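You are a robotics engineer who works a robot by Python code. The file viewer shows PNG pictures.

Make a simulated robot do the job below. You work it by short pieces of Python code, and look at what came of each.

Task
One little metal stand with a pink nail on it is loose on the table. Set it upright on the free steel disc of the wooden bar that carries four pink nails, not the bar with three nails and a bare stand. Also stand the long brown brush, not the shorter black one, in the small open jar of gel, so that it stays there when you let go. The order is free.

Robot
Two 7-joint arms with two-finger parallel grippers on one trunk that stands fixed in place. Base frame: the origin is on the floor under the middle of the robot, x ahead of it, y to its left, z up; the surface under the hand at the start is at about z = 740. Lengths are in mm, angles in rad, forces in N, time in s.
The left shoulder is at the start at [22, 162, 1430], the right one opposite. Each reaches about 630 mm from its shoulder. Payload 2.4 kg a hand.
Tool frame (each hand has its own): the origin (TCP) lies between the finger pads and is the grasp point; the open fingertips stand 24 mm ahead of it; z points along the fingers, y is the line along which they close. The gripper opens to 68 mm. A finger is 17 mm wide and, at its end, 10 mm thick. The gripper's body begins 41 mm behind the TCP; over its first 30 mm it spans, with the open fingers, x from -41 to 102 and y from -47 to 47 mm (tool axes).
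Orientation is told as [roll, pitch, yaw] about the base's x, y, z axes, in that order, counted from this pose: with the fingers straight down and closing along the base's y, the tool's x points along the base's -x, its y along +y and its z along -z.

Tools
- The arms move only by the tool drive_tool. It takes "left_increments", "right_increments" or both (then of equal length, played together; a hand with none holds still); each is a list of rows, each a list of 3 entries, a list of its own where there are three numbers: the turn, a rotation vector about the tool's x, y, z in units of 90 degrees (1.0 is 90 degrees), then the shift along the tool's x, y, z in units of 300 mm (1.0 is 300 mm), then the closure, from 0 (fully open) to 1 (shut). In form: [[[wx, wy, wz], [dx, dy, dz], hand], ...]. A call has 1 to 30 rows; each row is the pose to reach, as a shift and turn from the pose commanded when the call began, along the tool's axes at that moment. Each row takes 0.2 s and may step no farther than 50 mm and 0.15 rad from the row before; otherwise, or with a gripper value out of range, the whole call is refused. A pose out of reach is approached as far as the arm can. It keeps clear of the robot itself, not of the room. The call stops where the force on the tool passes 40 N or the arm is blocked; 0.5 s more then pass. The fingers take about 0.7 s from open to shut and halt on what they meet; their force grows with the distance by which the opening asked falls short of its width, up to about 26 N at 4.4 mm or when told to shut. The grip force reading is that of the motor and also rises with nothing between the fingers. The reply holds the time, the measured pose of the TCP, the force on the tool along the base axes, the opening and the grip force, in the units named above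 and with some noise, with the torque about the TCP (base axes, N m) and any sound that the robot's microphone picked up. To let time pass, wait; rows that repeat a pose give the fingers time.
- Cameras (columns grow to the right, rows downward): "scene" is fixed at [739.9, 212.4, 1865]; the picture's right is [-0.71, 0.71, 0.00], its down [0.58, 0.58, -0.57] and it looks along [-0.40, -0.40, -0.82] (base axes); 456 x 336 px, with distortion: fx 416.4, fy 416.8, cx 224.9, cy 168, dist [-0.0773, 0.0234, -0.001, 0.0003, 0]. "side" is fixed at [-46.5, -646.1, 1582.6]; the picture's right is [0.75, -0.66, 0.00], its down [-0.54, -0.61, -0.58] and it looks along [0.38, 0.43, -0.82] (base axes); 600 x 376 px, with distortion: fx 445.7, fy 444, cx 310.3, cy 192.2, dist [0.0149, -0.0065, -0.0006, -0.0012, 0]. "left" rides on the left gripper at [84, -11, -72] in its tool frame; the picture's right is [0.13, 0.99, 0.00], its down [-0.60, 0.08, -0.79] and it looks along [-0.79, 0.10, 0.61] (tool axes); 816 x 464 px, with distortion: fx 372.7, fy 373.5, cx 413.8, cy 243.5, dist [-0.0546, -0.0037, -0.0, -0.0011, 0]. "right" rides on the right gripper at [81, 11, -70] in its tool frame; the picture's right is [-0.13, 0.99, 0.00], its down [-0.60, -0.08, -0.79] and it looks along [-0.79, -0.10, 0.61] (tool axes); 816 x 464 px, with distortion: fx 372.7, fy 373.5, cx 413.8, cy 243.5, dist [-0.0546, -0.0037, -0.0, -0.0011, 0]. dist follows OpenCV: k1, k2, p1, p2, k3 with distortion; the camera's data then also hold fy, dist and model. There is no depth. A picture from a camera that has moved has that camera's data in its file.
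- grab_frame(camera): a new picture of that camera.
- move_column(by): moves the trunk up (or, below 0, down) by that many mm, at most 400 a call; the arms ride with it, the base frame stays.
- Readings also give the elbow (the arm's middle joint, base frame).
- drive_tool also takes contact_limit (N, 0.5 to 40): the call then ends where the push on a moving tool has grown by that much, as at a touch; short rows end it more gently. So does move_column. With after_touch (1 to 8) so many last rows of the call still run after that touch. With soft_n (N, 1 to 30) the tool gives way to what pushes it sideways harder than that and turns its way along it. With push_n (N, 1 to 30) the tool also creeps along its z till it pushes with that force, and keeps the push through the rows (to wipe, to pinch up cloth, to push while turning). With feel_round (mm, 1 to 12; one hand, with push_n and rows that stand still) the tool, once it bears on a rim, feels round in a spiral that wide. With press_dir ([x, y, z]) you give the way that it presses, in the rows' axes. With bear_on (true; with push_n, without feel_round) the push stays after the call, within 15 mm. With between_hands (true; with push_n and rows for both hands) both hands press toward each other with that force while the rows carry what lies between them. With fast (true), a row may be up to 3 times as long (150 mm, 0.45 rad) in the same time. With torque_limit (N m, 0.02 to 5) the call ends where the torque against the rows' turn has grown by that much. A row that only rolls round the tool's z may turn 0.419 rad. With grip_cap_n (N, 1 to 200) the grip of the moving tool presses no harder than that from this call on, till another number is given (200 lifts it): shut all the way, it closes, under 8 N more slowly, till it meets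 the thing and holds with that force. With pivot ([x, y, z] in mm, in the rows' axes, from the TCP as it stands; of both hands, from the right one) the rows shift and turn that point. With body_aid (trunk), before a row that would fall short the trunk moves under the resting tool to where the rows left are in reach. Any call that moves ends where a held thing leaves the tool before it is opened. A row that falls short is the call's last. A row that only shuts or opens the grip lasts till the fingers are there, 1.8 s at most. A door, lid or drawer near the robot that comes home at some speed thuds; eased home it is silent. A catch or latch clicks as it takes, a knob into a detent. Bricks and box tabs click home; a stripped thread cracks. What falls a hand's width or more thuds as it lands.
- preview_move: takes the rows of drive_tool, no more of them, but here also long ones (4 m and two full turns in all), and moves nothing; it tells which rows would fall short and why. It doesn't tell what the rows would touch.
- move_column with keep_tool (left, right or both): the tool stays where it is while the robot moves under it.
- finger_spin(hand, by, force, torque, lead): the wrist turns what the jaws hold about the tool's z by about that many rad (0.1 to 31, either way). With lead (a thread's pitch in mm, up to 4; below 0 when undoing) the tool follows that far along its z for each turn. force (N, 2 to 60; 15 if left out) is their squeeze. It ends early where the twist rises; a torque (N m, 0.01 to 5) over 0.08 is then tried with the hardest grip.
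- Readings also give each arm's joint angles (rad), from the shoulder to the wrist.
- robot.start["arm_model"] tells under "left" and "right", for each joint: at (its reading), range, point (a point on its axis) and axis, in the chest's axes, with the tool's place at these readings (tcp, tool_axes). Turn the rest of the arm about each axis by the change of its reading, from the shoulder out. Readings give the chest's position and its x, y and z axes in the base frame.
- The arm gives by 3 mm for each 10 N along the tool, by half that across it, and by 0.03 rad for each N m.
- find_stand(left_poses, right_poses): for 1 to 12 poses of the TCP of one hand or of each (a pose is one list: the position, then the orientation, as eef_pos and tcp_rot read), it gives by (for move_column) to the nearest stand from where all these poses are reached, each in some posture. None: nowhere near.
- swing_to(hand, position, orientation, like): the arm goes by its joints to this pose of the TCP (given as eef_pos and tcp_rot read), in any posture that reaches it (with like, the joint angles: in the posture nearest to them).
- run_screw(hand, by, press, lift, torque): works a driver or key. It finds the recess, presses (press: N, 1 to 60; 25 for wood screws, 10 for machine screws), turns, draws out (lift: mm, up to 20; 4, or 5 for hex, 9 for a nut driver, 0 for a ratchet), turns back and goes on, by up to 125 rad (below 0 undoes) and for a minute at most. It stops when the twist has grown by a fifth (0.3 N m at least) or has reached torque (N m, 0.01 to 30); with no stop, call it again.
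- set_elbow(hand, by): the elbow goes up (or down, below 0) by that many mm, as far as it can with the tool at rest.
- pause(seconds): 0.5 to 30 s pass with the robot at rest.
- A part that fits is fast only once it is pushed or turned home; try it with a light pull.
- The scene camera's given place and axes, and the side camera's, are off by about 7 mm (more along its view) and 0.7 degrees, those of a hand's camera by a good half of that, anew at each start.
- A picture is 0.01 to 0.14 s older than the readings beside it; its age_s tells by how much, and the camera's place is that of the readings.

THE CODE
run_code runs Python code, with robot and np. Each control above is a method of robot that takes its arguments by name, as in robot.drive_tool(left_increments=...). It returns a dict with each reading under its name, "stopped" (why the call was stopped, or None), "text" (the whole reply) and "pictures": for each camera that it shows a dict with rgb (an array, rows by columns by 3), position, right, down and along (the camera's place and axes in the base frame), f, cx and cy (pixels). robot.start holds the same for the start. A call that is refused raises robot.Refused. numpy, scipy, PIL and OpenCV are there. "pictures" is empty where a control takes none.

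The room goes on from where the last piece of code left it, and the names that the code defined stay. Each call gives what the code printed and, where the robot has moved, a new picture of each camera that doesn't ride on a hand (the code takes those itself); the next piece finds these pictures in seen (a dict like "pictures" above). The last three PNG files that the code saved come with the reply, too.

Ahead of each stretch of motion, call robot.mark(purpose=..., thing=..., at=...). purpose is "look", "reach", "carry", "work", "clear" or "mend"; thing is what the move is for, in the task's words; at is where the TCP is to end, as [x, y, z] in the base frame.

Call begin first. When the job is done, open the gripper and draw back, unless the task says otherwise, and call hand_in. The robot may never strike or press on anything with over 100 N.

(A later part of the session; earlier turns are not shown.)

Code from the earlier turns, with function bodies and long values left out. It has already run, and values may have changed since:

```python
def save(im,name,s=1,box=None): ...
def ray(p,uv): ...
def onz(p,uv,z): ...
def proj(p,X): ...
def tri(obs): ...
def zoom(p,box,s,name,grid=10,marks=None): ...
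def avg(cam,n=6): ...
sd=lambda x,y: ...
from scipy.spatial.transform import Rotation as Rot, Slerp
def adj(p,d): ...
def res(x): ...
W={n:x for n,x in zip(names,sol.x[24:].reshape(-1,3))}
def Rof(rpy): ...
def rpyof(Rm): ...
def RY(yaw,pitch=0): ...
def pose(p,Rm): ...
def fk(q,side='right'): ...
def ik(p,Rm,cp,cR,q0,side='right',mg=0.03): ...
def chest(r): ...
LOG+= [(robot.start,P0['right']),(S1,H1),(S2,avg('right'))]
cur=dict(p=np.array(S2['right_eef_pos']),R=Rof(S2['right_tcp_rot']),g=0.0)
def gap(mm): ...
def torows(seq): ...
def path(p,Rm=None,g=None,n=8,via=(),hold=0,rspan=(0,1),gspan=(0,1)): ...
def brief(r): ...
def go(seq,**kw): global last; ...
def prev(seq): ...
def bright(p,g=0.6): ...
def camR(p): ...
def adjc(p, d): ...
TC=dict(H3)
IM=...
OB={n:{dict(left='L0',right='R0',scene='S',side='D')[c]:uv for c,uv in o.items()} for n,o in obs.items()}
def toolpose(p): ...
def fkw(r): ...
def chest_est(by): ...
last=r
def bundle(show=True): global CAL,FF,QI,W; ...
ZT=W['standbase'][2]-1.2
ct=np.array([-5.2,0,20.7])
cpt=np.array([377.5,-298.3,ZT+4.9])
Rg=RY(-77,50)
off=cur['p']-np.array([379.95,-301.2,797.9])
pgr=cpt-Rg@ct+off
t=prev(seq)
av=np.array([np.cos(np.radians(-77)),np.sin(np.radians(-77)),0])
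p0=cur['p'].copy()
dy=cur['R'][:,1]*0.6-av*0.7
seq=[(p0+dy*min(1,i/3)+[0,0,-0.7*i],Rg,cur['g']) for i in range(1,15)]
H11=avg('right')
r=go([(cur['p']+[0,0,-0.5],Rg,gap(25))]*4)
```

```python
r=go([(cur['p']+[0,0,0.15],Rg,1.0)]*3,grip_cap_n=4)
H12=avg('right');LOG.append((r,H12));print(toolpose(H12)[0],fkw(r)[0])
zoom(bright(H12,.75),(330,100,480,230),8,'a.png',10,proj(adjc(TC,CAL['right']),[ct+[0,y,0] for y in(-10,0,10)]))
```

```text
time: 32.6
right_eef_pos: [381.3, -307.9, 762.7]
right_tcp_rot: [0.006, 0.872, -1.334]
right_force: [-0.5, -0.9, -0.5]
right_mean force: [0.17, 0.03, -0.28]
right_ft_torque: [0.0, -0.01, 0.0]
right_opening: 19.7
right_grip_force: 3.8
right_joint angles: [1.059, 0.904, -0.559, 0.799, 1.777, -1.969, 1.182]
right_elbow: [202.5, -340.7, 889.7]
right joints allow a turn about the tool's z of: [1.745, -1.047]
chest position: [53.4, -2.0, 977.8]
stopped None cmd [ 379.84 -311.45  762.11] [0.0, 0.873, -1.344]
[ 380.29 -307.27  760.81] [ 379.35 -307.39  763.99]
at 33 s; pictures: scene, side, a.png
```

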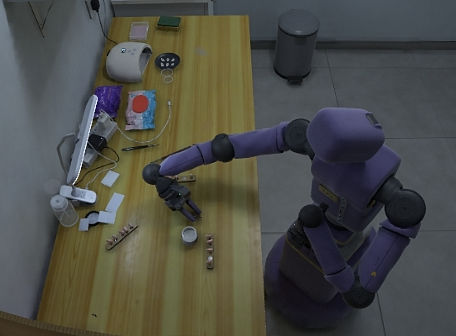

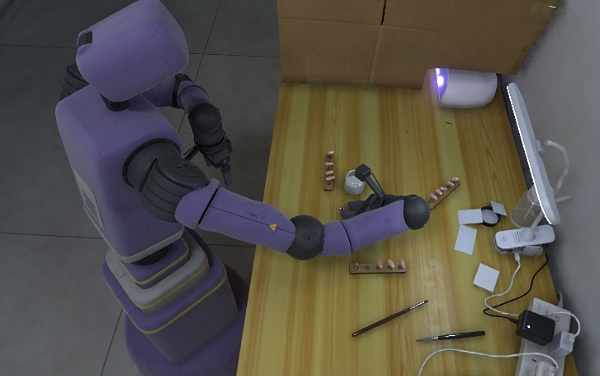

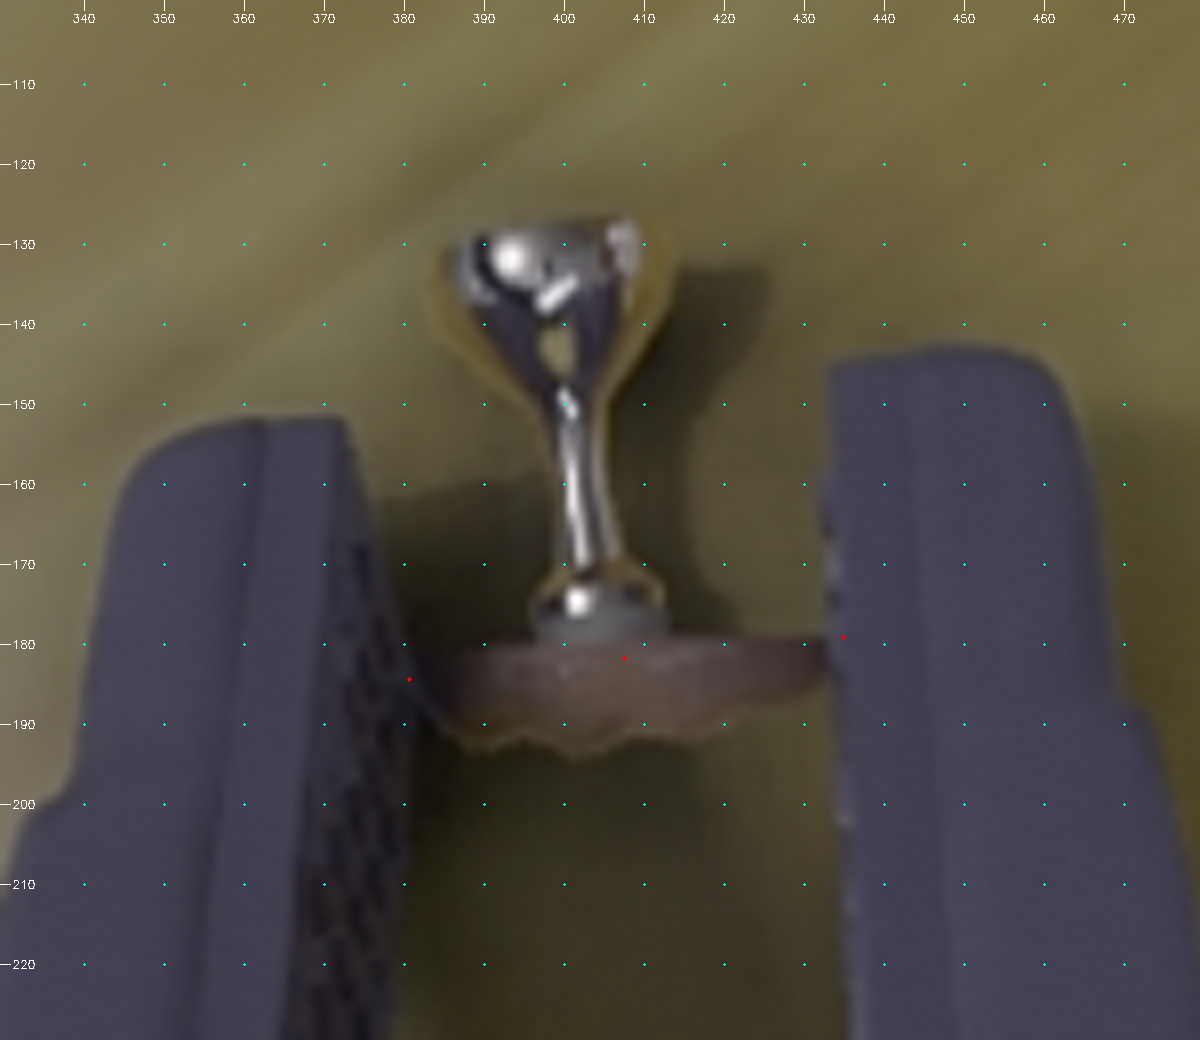

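```python
def cpath(c1,yp0,yp1,n,via=(),g=None,hold=0,pv=None,yspan=(0,1),pspan=(0,1)):
    pv=ct if pv is None else pv; g=cur['g'] if g is None else g
    C=np.array([cur['p']+cur['R']@pv]+[np.array(v,float) for v in via]+[np.array(c1,float)]);seq=[]
    sm=lambda t:(lambda u:u*u*(3-2*u))(np.clip(t,0,1))
    for i in range(1,n+1):
        t=i/n;s=sm(t);c=C.copy()
        while len(c)>1:c=c[:-1]*(1-s)+c[1:]*s
        sy=sm((t-yspan[0])/(yspan[1]-yspan[0]));sp=sm((t-pspan[0])/(pspan[1]-pspan[0]))
        Rm=RY(yp0[0]+(yp1[0]-yp0[0])*sy,yp0[1]+(yp1[1]-yp0[1])*sp)
        seq.append((c[0]-Rm@pv,Rm,cur['g']+(g-cur['g'])*t))
    return seq+[seq[-1]]*hold
c0=cur['p']+Rg@ct;print(c0)
seq=cpath(c0+[-3,3,20],(-77,50),(-77,28),8,pspan=(0.1,1))
t=prev(seq)
robot.mark(purpose='mend',thing='fallen metal stand with a pink nail',at=seq[-1][0].round(1).tolist())
r=go(seq)
H13=avg('right',3);LOG.append((r,H13));print(toolpose(H13)[0],fkw(r)[0])
zoom(bright(H13,.75),(330,100,480,230),8,'a.png',10,proj(adjc(TC,CAL['right']),[ct+[0,y,0] for y in(-10,0,10)]))
```

```text
[ 377.02 -299.26  744.82]
every row is in reach
time: 35.2
right_eef_pos: [376.4, -300.2, 786.0]
right_tcp_rot: [0.001, 0.49, -1.34]
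right_force: [-1.0, 0.1, 0.1]
right_ft_torque: [0.02, 0.01, 0.0]
right_opening: 19.7
right_grip_force: 3.7
right_joint angles: [1.012, 1.11, -0.634, 1.382, 1.712, -1.777, 1.525]
right_elbow: [174.3, -371.3, 908.7]
right joints allow a turn about the tool's z of: [1.396, -4.538]
chest position: [53.4, -2.1, 978.5]
stopped None cmd [ 375.18 -301.25  785.54] [0.0, 0.489, -1.344]
[ 375.92 -298.65  784.33] [ 375.46 -297.64  788.81]
at 35 s; pictures: scene, side, a.png
```

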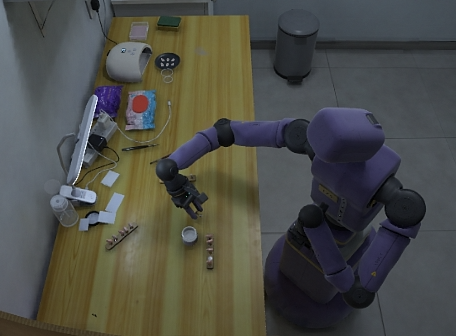

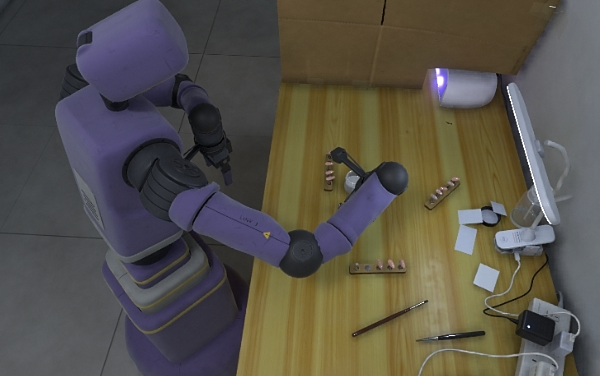

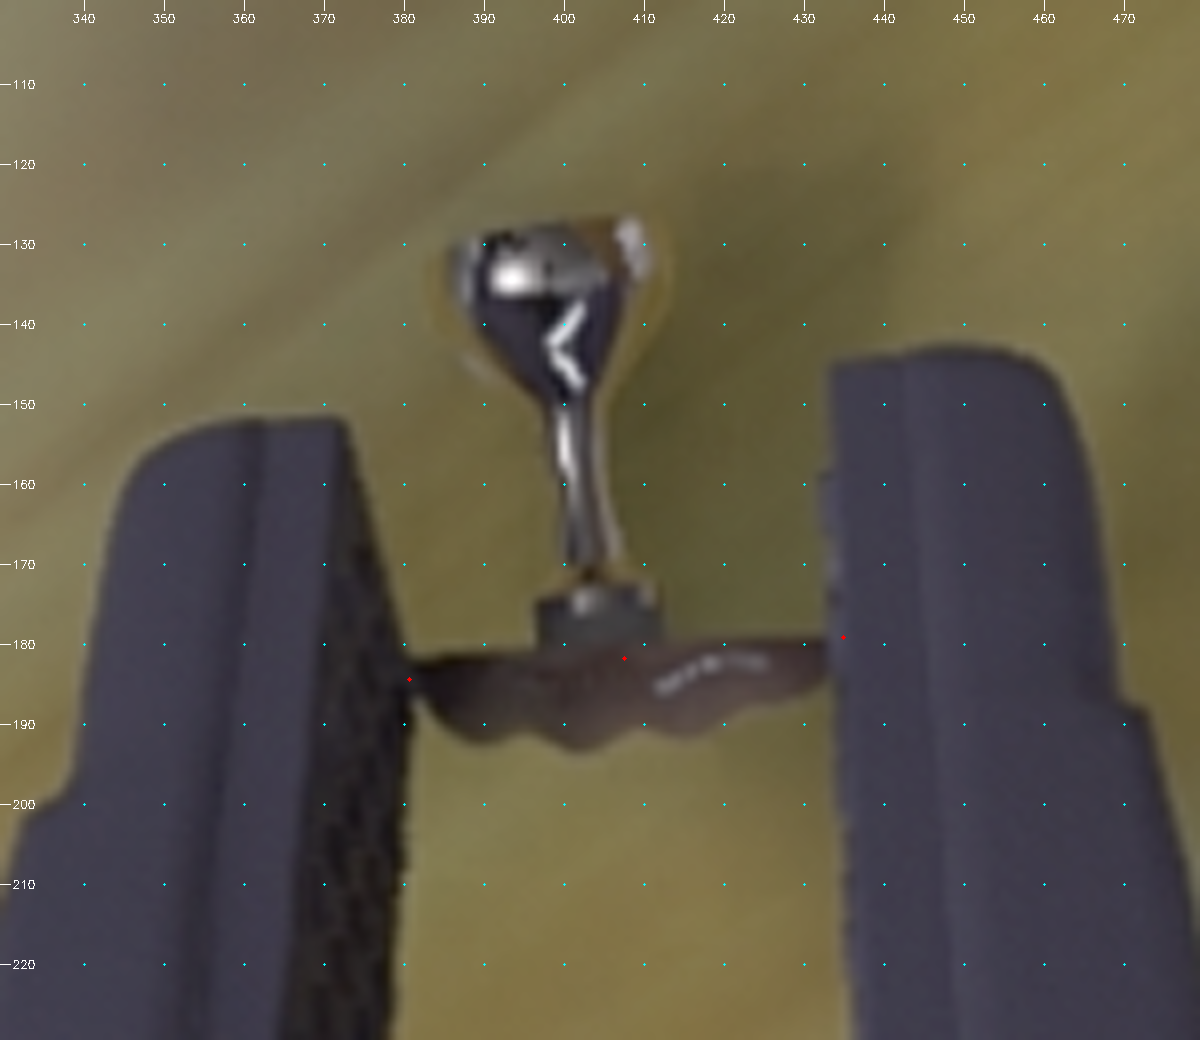

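```python
def simpath(seq,step=2):
    q=np.array(last['right_joint angles']);cp,cR=chest(last)
    for i,(p_,R_,g_) in enumerate(seq):
        q,e,el=ik(p_,R_,cp,cR,q,mg=0.0)
        if i%step==0 or i==len(seq)-1: print(i,'tcp',p_.round(0),'q',q,round(e,1),'el',el.round(0),'cam',(p_+R_@[104,0,-68]).round(0))
ch=np.array([441,-166.5,794.])
seq=cpath(ch,(-77,28),(46,-39),28,via=[[360,-290,785],[375,-245,805],[420,-185,802]],yspan=(0,0.92),pspan=(0,1),hold=1)
simpath(seq);prev(seq)
print(ik(np.array([441,-166.5,764.])-RY(46,-39)@ct,RY(46,-39),*chest(last),np.array([0.7,0.95,-0.5,1.9,1.3,-1.2,-0.2])))
```

```text
0 tcp [ 375. -301.  786.] q [ 1.01  1.11 -0.64  1.37  1.7  -1.78  1.5 ] 0.0 el [ 172. -369.  908.] cam [ 361. -242.  894.]
2 tcp [ 374. -299.  788.] q [ 1.06  1.11 -0.7   1.39  1.69 -1.79  1.47] 0.0 el [ 175. -369.  912.] cam [ 354. -238.  895.]
4 tcp [ 372. -295.  793.] q [ 1.12  1.12 -0.77  1.44  1.66 -1.82  1.4 ] 0.0 el [ 179. -369.  918.] cam [ 342. -232.  895.]
6 tcp [ 370. -288.  798.] q [ 1.18  1.11 -0.82  1.52  1.61 -1.85  1.32] 0.0 el [ 183. -367.  921.] cam [ 325. -224.  895.]
8 tcp [ 370. -277.  805.] q [ 1.21  1.09 -0.84  1.64  1.53 -1.88  1.22] 0.0 el [ 187. -366.  923.] cam [ 305. -218.  892.]
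10 tcp [ 372. -263.  810.] q [ 1.22  1.08 -0.85  1.77  1.45 -1.88  1.09] 0.0 el [ 190. -364.  922.] cam [ 286. -216.  887.]
12 tcp [ 376. -247.  815.] q [ 1.2   1.07 -0.83  1.89  1.36 -1.85  0.94] 0.0 el [ 191. -362.  920.] cam [ 273. -220.  879.]
14 tcp [ 383. -230.  817.] q [ 1.19  1.07 -0.83  1.99  1.3  -1.76  0.77] 0.0 el [ 190. -363.  919.] cam [ 270. -229.  868.]
16 tcp [ 393. -215.  818.] q [ 1.17  1.09 -0.83  2.04  1.26 -1.63  0.58] 0.0 el [ 186. -365.  918.] cam [ 277. -241.  854.]
18 tcp [ 403. -202.  816.] q [ 1.13  1.11 -0.82  2.05  1.25 -1.47  0.37] 0.0 el [ 180. -367.  915.] cam [ 293. -253.  839.]
20 tcp [ 413. -192.  814.] q [ 1.08  1.12 -0.8   2.02  1.29 -1.32  0.16] 0.0 el [ 176. -369.  912.] cam [ 312. -263.  824.]
22 tcp [ 421. -185.  811.] q [ 1.03  1.12 -0.78  1.98  1.35 -1.21 -0.02] 0.0 el [ 173. -369.  908.] cam [ 329. -268.  810.]
24 tcp [ 427. -181.  808.] q [ 1.    1.11 -0.76  1.94  1.39 -1.13 -0.13] 0.0 el [ 171. -368.  904.] cam [ 340. -270.  800.]
26 tcp [ 429. -179.  807.] q [ 0.97  1.11 -0.75  1.94  1.39 -1.09 -0.15] 0.0 el [ 169. -368.  902.] cam [ 343. -268.  795.]
28 tcp [ 429. -179.  807.] q [ 0.97  1.11 -0.75  1.94  1.39 -1.08 -0.16] 0.0 el [ 169. -368.  902.] cam [ 343. -268.  794.]
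every row is in reach
(array([ 0.71,  0.96, -0.48,  1.91,  1.26, -1.17, -0.24]), np.float64(1.965426774066424e-05), array([ 162.32, -351.32,  859.13]))
at 35 s; pictures: scene, side
```

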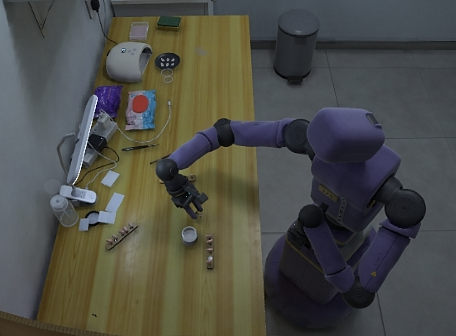

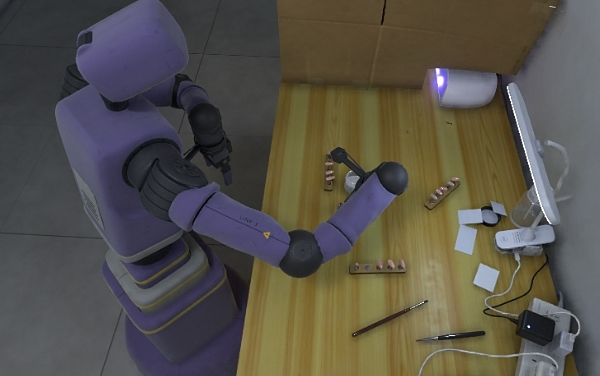

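```python
ch=np.array([441,-166.5,795.])
seq=cpath(ch,(-77,28),(46,-39),28,via=[[360,-290,786],[375,-245,810],[424,-182,808]],yspan=(0,0.92),pspan=(0,1),hold=1)
robot.mark(purpose='carry',thing='metal stand with a pink nail',at=(np.array([441,-166.5,766.])-RY(46,-39)@ct).round(1).tolist())
r=go(seq)
H14=avg('right',4);LOG.append((r,H14));print(toolpose(H14)[0],fkw(r)[0])
HL14=avg('left',4)
zoom(bright(H14,.75),(320,10,490,210),6,'a.png',10,proj(adjc(H14,CAL['right']),[W['disc'],W['n3'],W['n5']]))
zoom(bright(HL14,.75),(100,350,230,464),9,'b.png',10,proj(adjc(HL14,CAL['left']),[W['disc']+[0,0,z] for z in(0,10,20,30,40,50)]))
save(H14['rgb'],'c.png',1.3)
```

```text
time: 41.4
right_eef_pos: [431.9, -177.0, 807.4]
right_tcp_rot: [0.0, -0.683, 0.806]
right_force: [0.2, -0.2, 1.3]
right_ft_torque: [-0.01, -0.02, 0.0]
right_opening: 19.7
right_grip_force: 3.6
right_joint angles: [1.023, 1.122, -0.806, 1.948, 1.4, -1.066, -0.134]
right_elbow: [168.0, -370.7, 907.7]
right joints allow a turn about the tool's z of: [3.142, -2.793]
chest position: [53.3, -1.7, 978.5]
stopped None cmd [ 429.14 -178.78  807.81] [0.0, -0.681, 0.803]
[ 430.83 -177.34  806.7 ] [ 429.38 -174.99  810.26]
at 41 s; pictures: scene, side, a.png, b.png, c.png
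```

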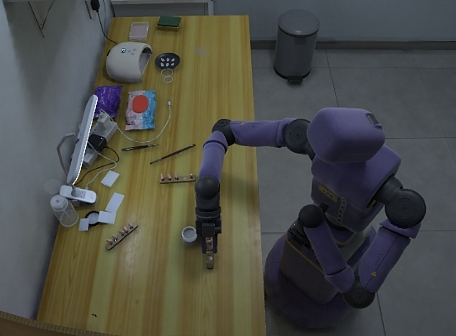

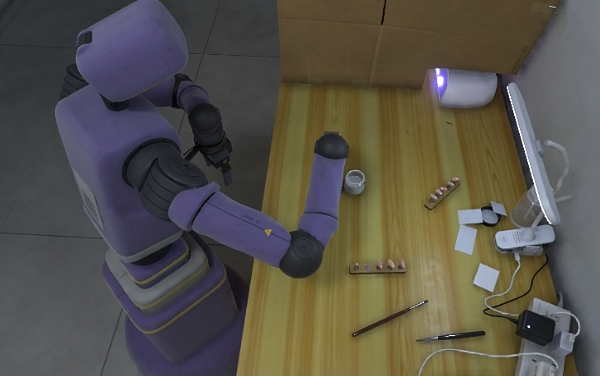

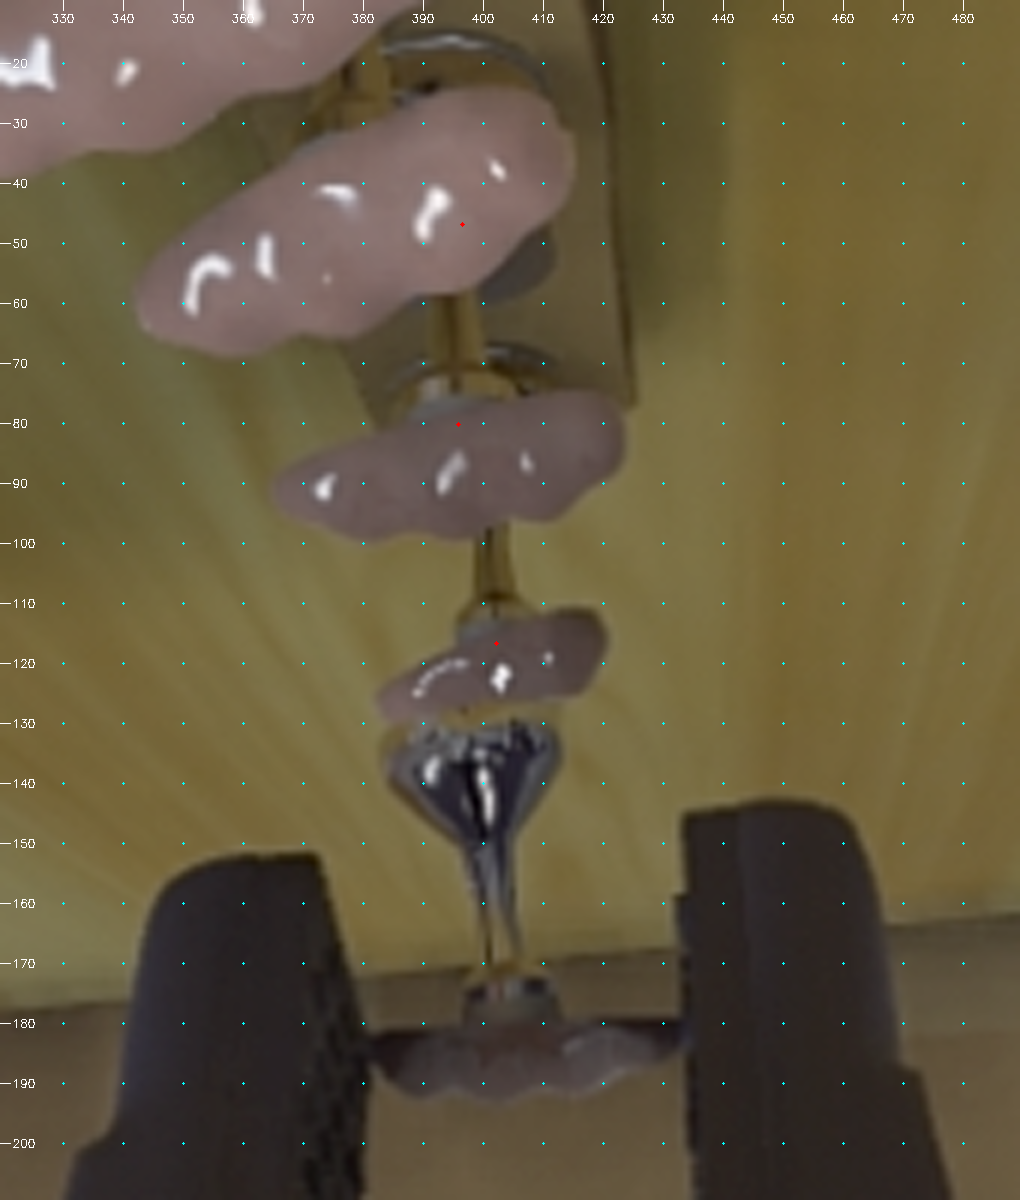

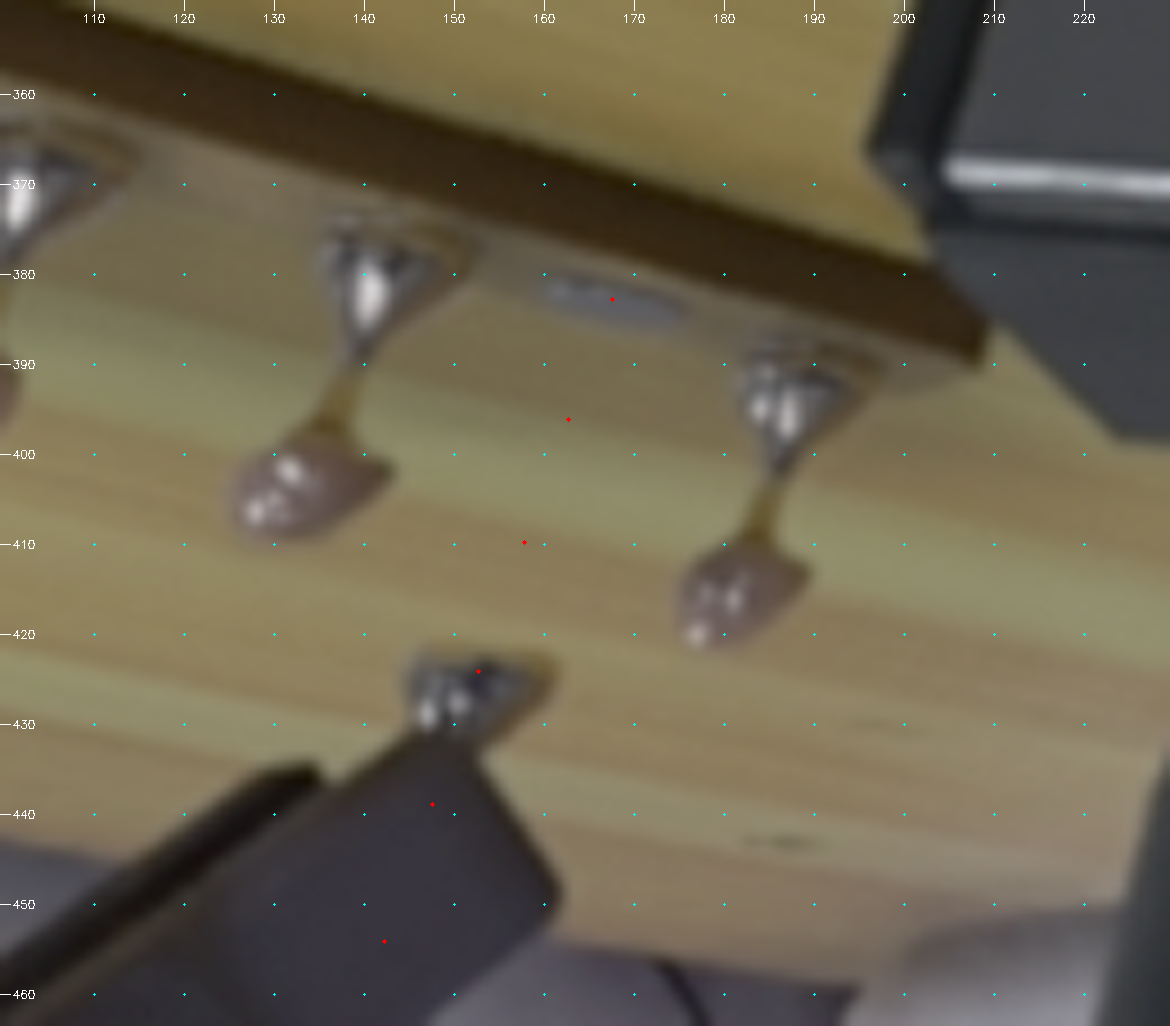

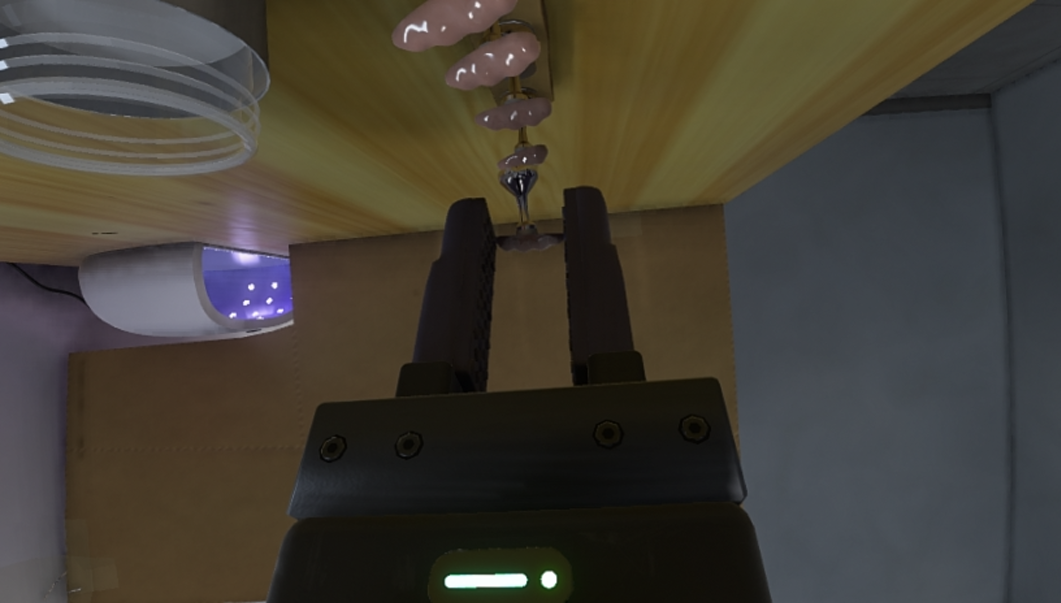

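```python
IM['R14']=('right',H14);IM['L14']=('left',HL14)
OB['n5'].update(R14=(401.5,119.3),L14=(181,415.5));OB['n3'].update(R14=(395,85.5),L14=(133,403.6));OB['disc']['L14']=(167.8,383.0)
OB['n2'].update(R14=(380,45));OB['disc']['R14']=(396,50.5)
bundle()
qr,qlc=QI['R14'],QI['L14']
tcam=adjc(TC,CAL['right'])
def toolfrom(q):
    Rt=camR(q)@camR(tcam).T;return q['position']-Rt@tcam['position'],Rt
tp,tR=toolfrom(qr);print(tp,np.degrees(rpyof(tR)))
foot,e=tri([(qr,(397.6,130.3)),(qlc,(153,423.7))]);print('foot',foot,e,tR.T@(foot-tp),'ct',tp+tR@ct)
mk=[tp+tR@np.array([x,y,24]) for x in(-7.8,7.8) for y in(-10.5,10.5,19)]+[tp+tR@ct]
zoom(bright(HL14,.75),(115,365,200,464),12,'b.png',5,proj(qlc,mk))
```

```text
L0 rms 0.22 [-0.23 -0.21  0.05]
R0 rms 0.28 [-0.15 -0.12 -0.32]
S rms 0.43 [ 0.01 -0.12  0.04]
D rms 0.18 [-0.02 -0.02  0.04]
R1 rms 0.3 [0.26 1.09 0.12]
L1 rms 0.25 [0.24 0.58 0.16]
L2 rms 0.15 [-0.   -0.24 -0.07]
R3 rms 0.12 [ 0.2  -0.13  0.09]
R4 rms 0.16 [0.23 0.04 0.38]
R5 rms 0.28 [-0.27  0.65  0.43]
R7 rms 0.04 [-0.47  0.24 -0.28]
R8 rms 0.09 [ 0.31 -0.47 -0.13]
R9 rms 0.08 [ 0.37 -0.84  0.17]
R14 rms 0.14 [-0.4  -0.15 -0.59]
L14 rms 0.08 [-0.08 -0.12 -0.07]
[[ -0.11   0.23  -6.34]
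 [  2.     3.29 -12.34]
 [ -3.8   -3.77   1.82]
 [  0.11  -0.1   -8.89]] [[ 0.27 -0.03 -0.08]
 [-0.13  0.16  0.15]
 [ 0.55 -0.37  0.4 ]
 [ 0.07  0.09  0.02]] [-0.73 -0.23  0.74] 32.06612456975863
standbase [ 366.96 -268.62  739.03]
nail [ 366.56 -269.05  756.72]
disc [ 441.17 -166.4   745.66]
jarrim [ 437.88 -254.81  778.79]
n3 [ 428.15 -178.92  765.53]
n2 [ 409.96 -197.68  765.64]
n1 [ 400.72 -211.96  765.3 ]
n5 [ 455.12 -154.81  765.39]
btip [ 348.72 -552.33  741.52]
bbutt [ 186.81 -502.31  742.91]
disc2 [ 308.87 -424.47  745.87]
bare [ 290.42 -409.31  764.8 ]
blk [ 270.84 -589.69  741.79]
eback [ 367.56 -299.38  743.15]
etip [ 387.22 -295.38  743.8 ]
[ 430.41 -177.47  806.11] [  0.01 -39.12  46.02]
foot [ 442.83 -167.43  774.78] [0.2, 0.2] [ 7.47 -1.98 34.3 ] ct [ 442.27 -165.16  793.33]
at 41 s; pictures: b.png
```

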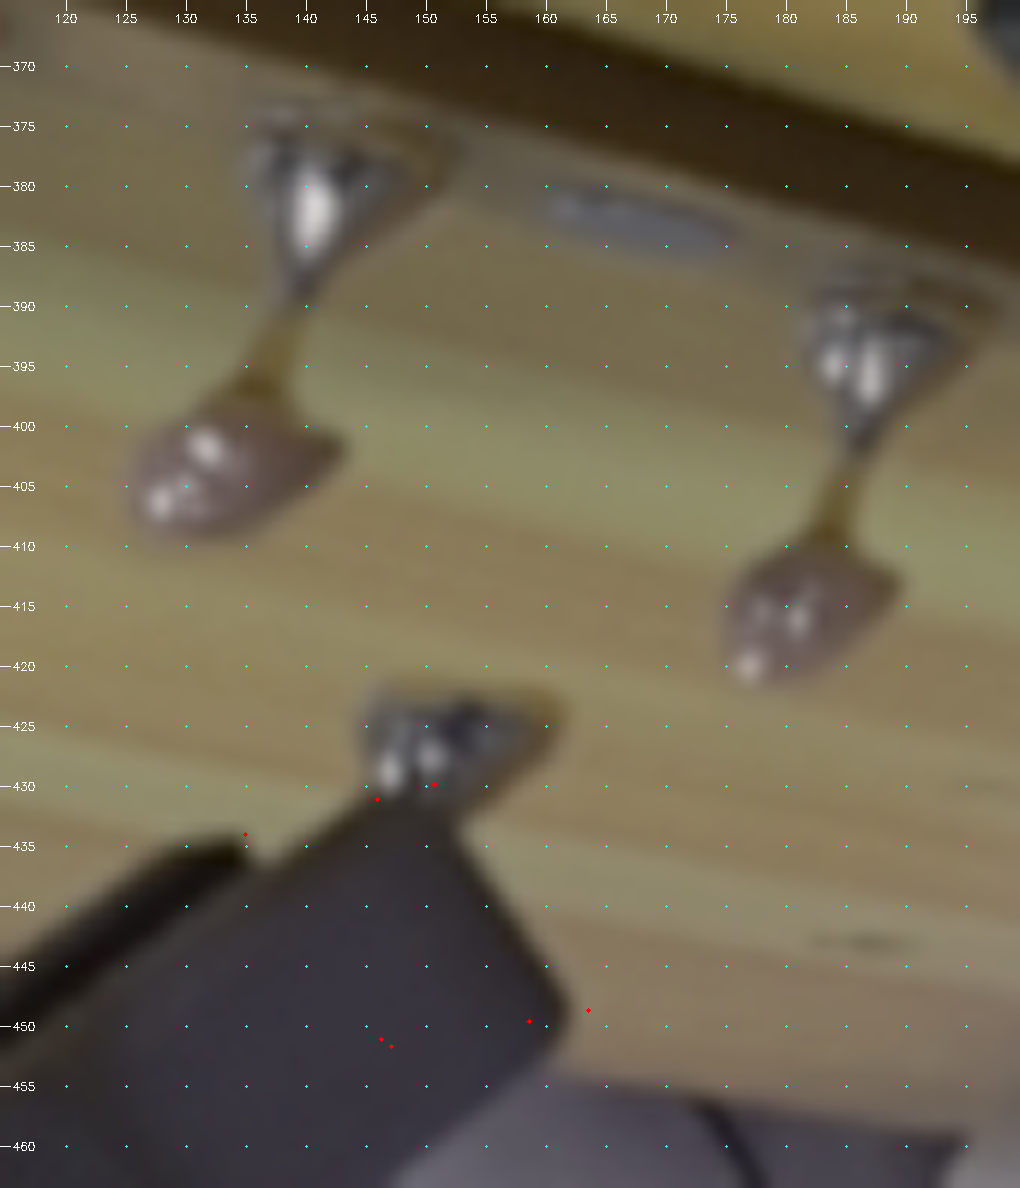

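```python
print('n3 tip',tri([(qr,(365,91.5)),(QI['R3'],(449.7,275.5)),(QI['R0'],(479,149))]),'back',tri([(qr,(423.7,82)),(QI['R7'],(454.7,197.5)),(qlc,(143,401.5))]))
pv_=proj(qr,[foot,foot+[0,0,16]]);d1=pv_[1]-pv_[0];roll=np.arctan2(404.3-397.6,175-130.3)-np.arctan2(d1[0],d1[1]);print('roll',np.degrees(roll))
fT=tR.T@(foot-tp)
bdir=np.array([np.cos(np.radians(46)),np.sin(np.radians(46)),0])
Rp=Rot.from_rotvec(bdir*roll).as_matrix()@RY(46,-33)
print('top rel foot',Rp@(ct+[0,-1.3,0]-fT))
fcmd=cur['p']+cur['R']@fT
fgoal=fcmd+(W['disc']+[0,0,0.8+0.6]-foot);print(fcmd,fgoal)
pp=fgoal-Rp@fT
rv=Rot.from_matrix(cur['R'].T@Rp).as_rotvec();seq=[]
for i in range(1,10):
    t=i/9;s=t*t*(3-2*t);s2=min(1,s*2);Rm=cur['R']@Rot.from_rotvec(rv*s2).as_matrix()
    d=fgoal+[0,0,4]-fcmd;seq.append((fcmd+d*[s2,s2,s]-Rm@fT,Rm,1.0))
robot.mark(purpose='carry',thing='metal stand with a pink nail',at=pp.round(1).tolist())
r=go(seq,contact_limit=3)
H15=avg('right',4);LOG.append((r,H15));print(toolpose(H15)[0],fkw(r)[0])
HL15=avg('left',4)
zoom(bright(H15,.75),(300,60,500,240),6,'a.png',10)
zoom(bright(HL15,.75),(100,360,210,450),11,'b.png',5)
```

```text
n3 tip (array([ 434.39, -185.97,  766.15]), [0.5, 0.3, 0.6]) back (array([ 423.33, -170.79,  764.07]), [0.5, 1.3, 0.8])
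roll 3.772556693056916
top rel foot [ 2.61  1.95 18.32]
[ 441.53 -168.8   776.45] [ 439.87 -167.77  748.74]
time: 43.4
right_eef_pos: [432.2, -174.2, 785.9]
right_tcp_rot: [0.078, -0.573, 0.759]
right_force: [0.0, 0.4, -0.7]
right_ft_torque: [0.0, 0.0, 0.0]
right_opening: 19.7
right_grip_force: 3.6
right_joint angles: [1.056, 1.038, -0.852, 1.852, 1.405, -1.175, -0.14]
right_elbow: [181.0, -357.4, 898.5]
right joints allow a turn about the tool's z of: [3.142, -2.793]
chest position: [53.5, -1.6, 978.5]
stopped None cmd [ 431.38 -176.83  785.63] [0.078, -0.575, 0.76]
[ 430.63 -174.24  783.45] [ 430.72 -171.34  788.12]
at 43 s; pictures: scene, side, a.png, b.png
```

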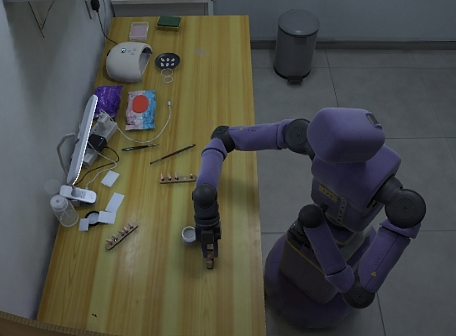

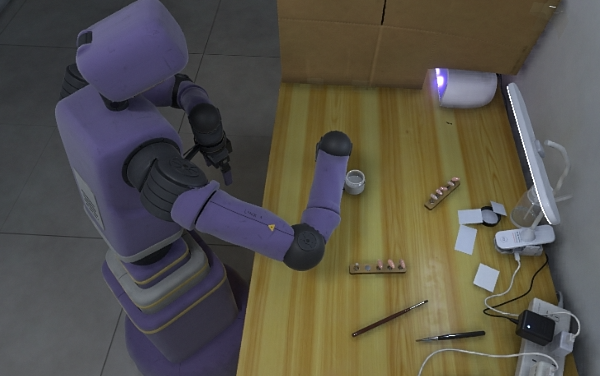

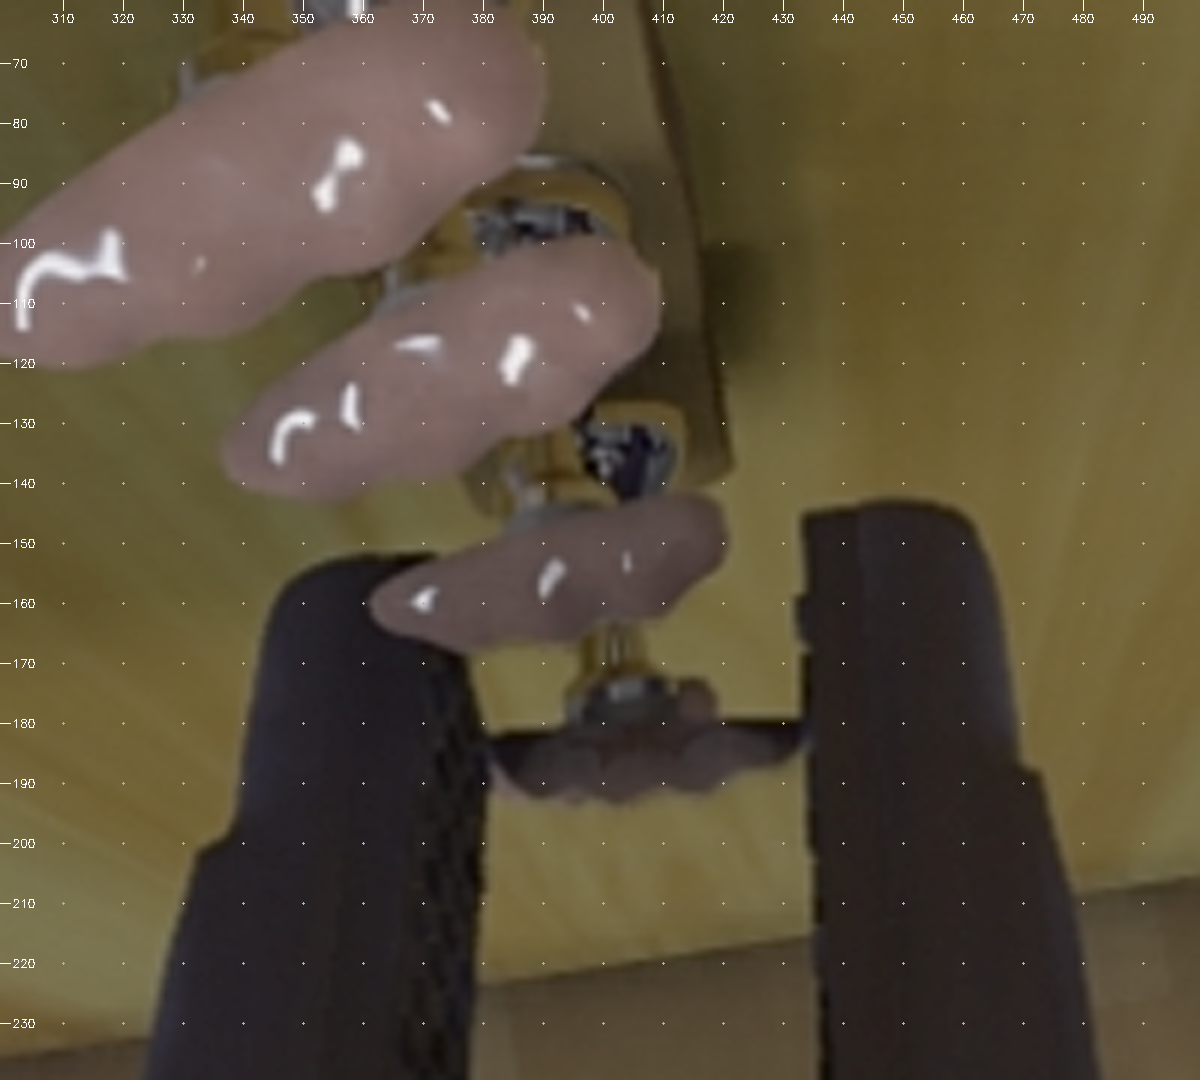

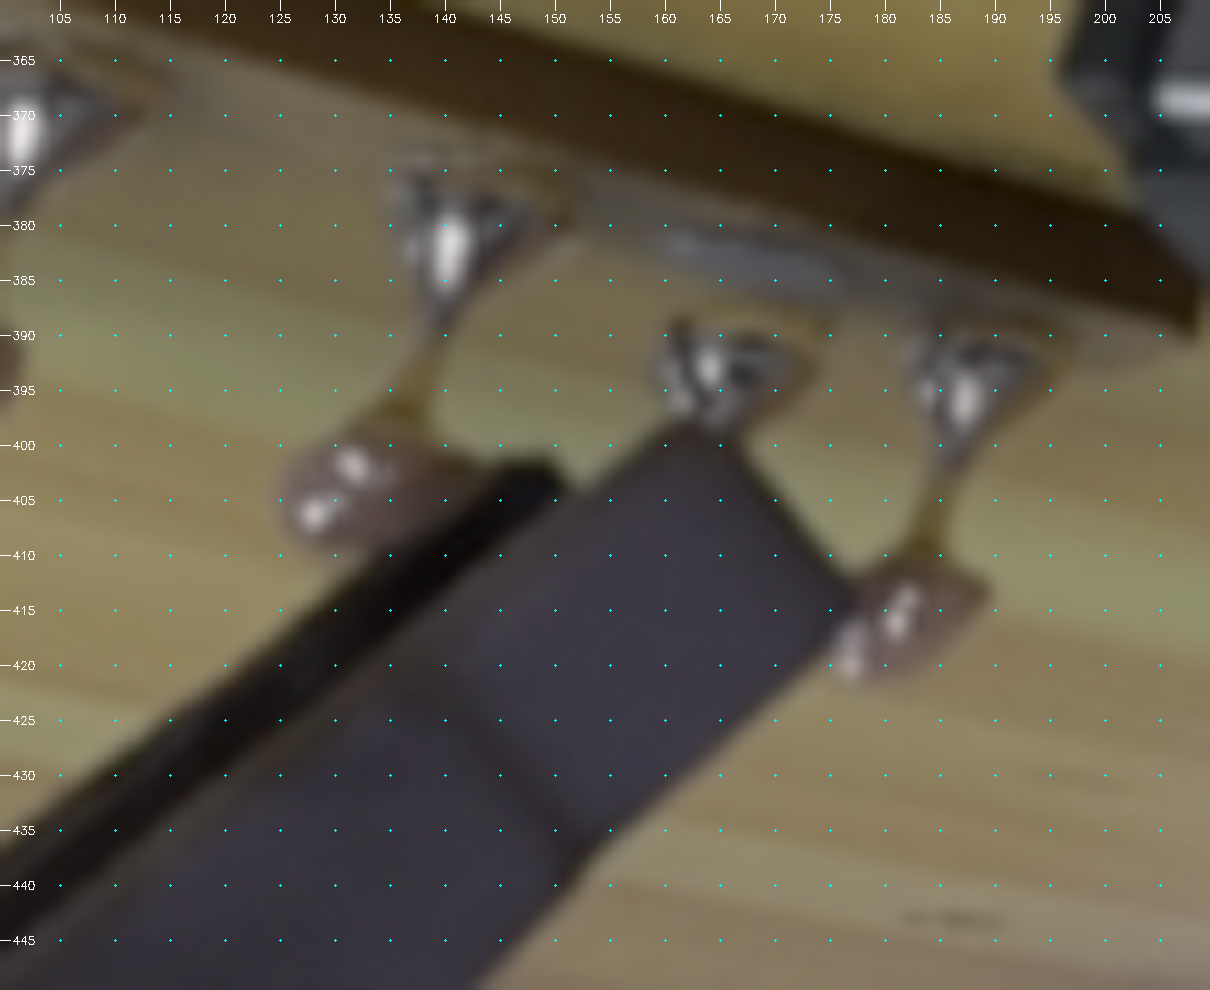

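```python
IM['R15']=('right',H15);IM['L15']=('left',HL15)
OB['n3tip']={'R14':(365,91.5),'R3':(449.7,275.5),'R15':(361.3,160.5)}
OB['n3back']={'R14':(423.7,82),'R7':(454.7,197.5),'R15':(420.8,149)}
OB['barc']={'R14':(425.3,77.5),'R7':(454.3,225),'R15':(421.3,137.3)}
OB['n3'].update(R15=(391.3,154.5),L15=(132.9,403.6));OB['n2']['R15']=(374.5,120.7);OB['n5']['L15']=(181,415.5);OB['disc']['L15']=(167.8,383.0)
bundle(False);qr,qlc=QI['R15'],QI['L15'];tp,tR=toolfrom(qr)
foot,e=tri([(qr,(397.6,130.3)),(qlc,(166.8,389.8))]);lat=np.array([-bdir[1],bdir[0],0])
rel=lambda X:np.array([(X-W['disc'])@bdir,(X-W['disc'])@lat,(X-W['disc'])[2]])
print(foot,e,rel(foot),rel(tp+tR@fT),'ct',rel(tp+tR@ct))
for n in('n3tip','n3back','n5'):print(n,rel(W[n]))
for y in(-10,10):print([rel(tp+tR@[8.5,y,z]) for z in(24,14,10,6)])
print(proj(qr,[W['disc'],W['disc']+[0,0,5]]))
```

```text
[ 440.19 -164.81  750.67] [0.1, 0.1] [0.45 1.71 5.3 ] [-0.13  1.75  5.68] ct [ 3.08  2.5  24.08]
n3tip [-19.07  -8.94  20.86]
n3back [-19.17   9.82  20.35]
n5 [18.04 -1.98 19.72]
[array([-6.62, -6.79, 13.21]), array([-12.06,  -7.34,  21.57]), array([-14.24,  -7.56,  24.92]), array([-16.42,  -7.79,  28.27])]
[array([-6.6 , 13.17, 14.55]), array([-12.05,  12.61,  22.91]), array([-14.23,  12.39,  26.26]), array([-16.41,  12.17,  29.61])]
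[[390.93 117.08]
 [392.72 130.06]]
at 43 s; pictures: none, as the robot has not moved
```

```python
p0=cur['p'].copy();dxy=-1.7*lat-0.2*bdir
zs=[0.5,1.2,1.9,2.5,3.0,3.4,3.7,4.0,4.25]
seq=[(p0+dxy*min(1,(i+1)/4)+[0,0,-z],Rp,1.0) for i,z in enumerate(zs)];seq+=[seq[-1]]*2
r=go(seq,contact_limit=2)
H16=avg('right',4);LOG.append((r,H16));print(toolpose(H16)[0],fkw(r)[0])
HL16=avg('left',4)
zoom(bright(H16,.75),(300,60,500,240),6,'a.png',10)
zoom(bright(HL16,.75),(100,360,210,450),11,'b.png',5)
```

```text
time: 45.8
right_eef_pos: [432.9, -176.5, 781.6]
right_tcp_rot: [0.075, -0.574, 0.763]
right_force: [0.9, -0.1, -0.7]
right_mean force: [-0.04, -0.19, 0.09]
right_ft_torque: [0.0, -0.02, 0.04]
right_opening: 19.7
right_grip_force: 3.6
right_joint angles: [1.045, 1.04, -0.853, 1.84, 1.403, -1.162, -0.155]
right_elbow: [181.4, -356.9, 894.0]
right joints allow a turn about the tool's z of: [3.142, -2.793]
chest position: [53.5, -1.6, 978.5]
stopped None cmd [ 432.46 -178.15  781.38] [0.078, -0.575, 0.76]
[ 432.04 -177.07  779.16] [ 431.81 -174.17  783.82]
at 46 s; pictures: scene, side, a.png, b.png
```

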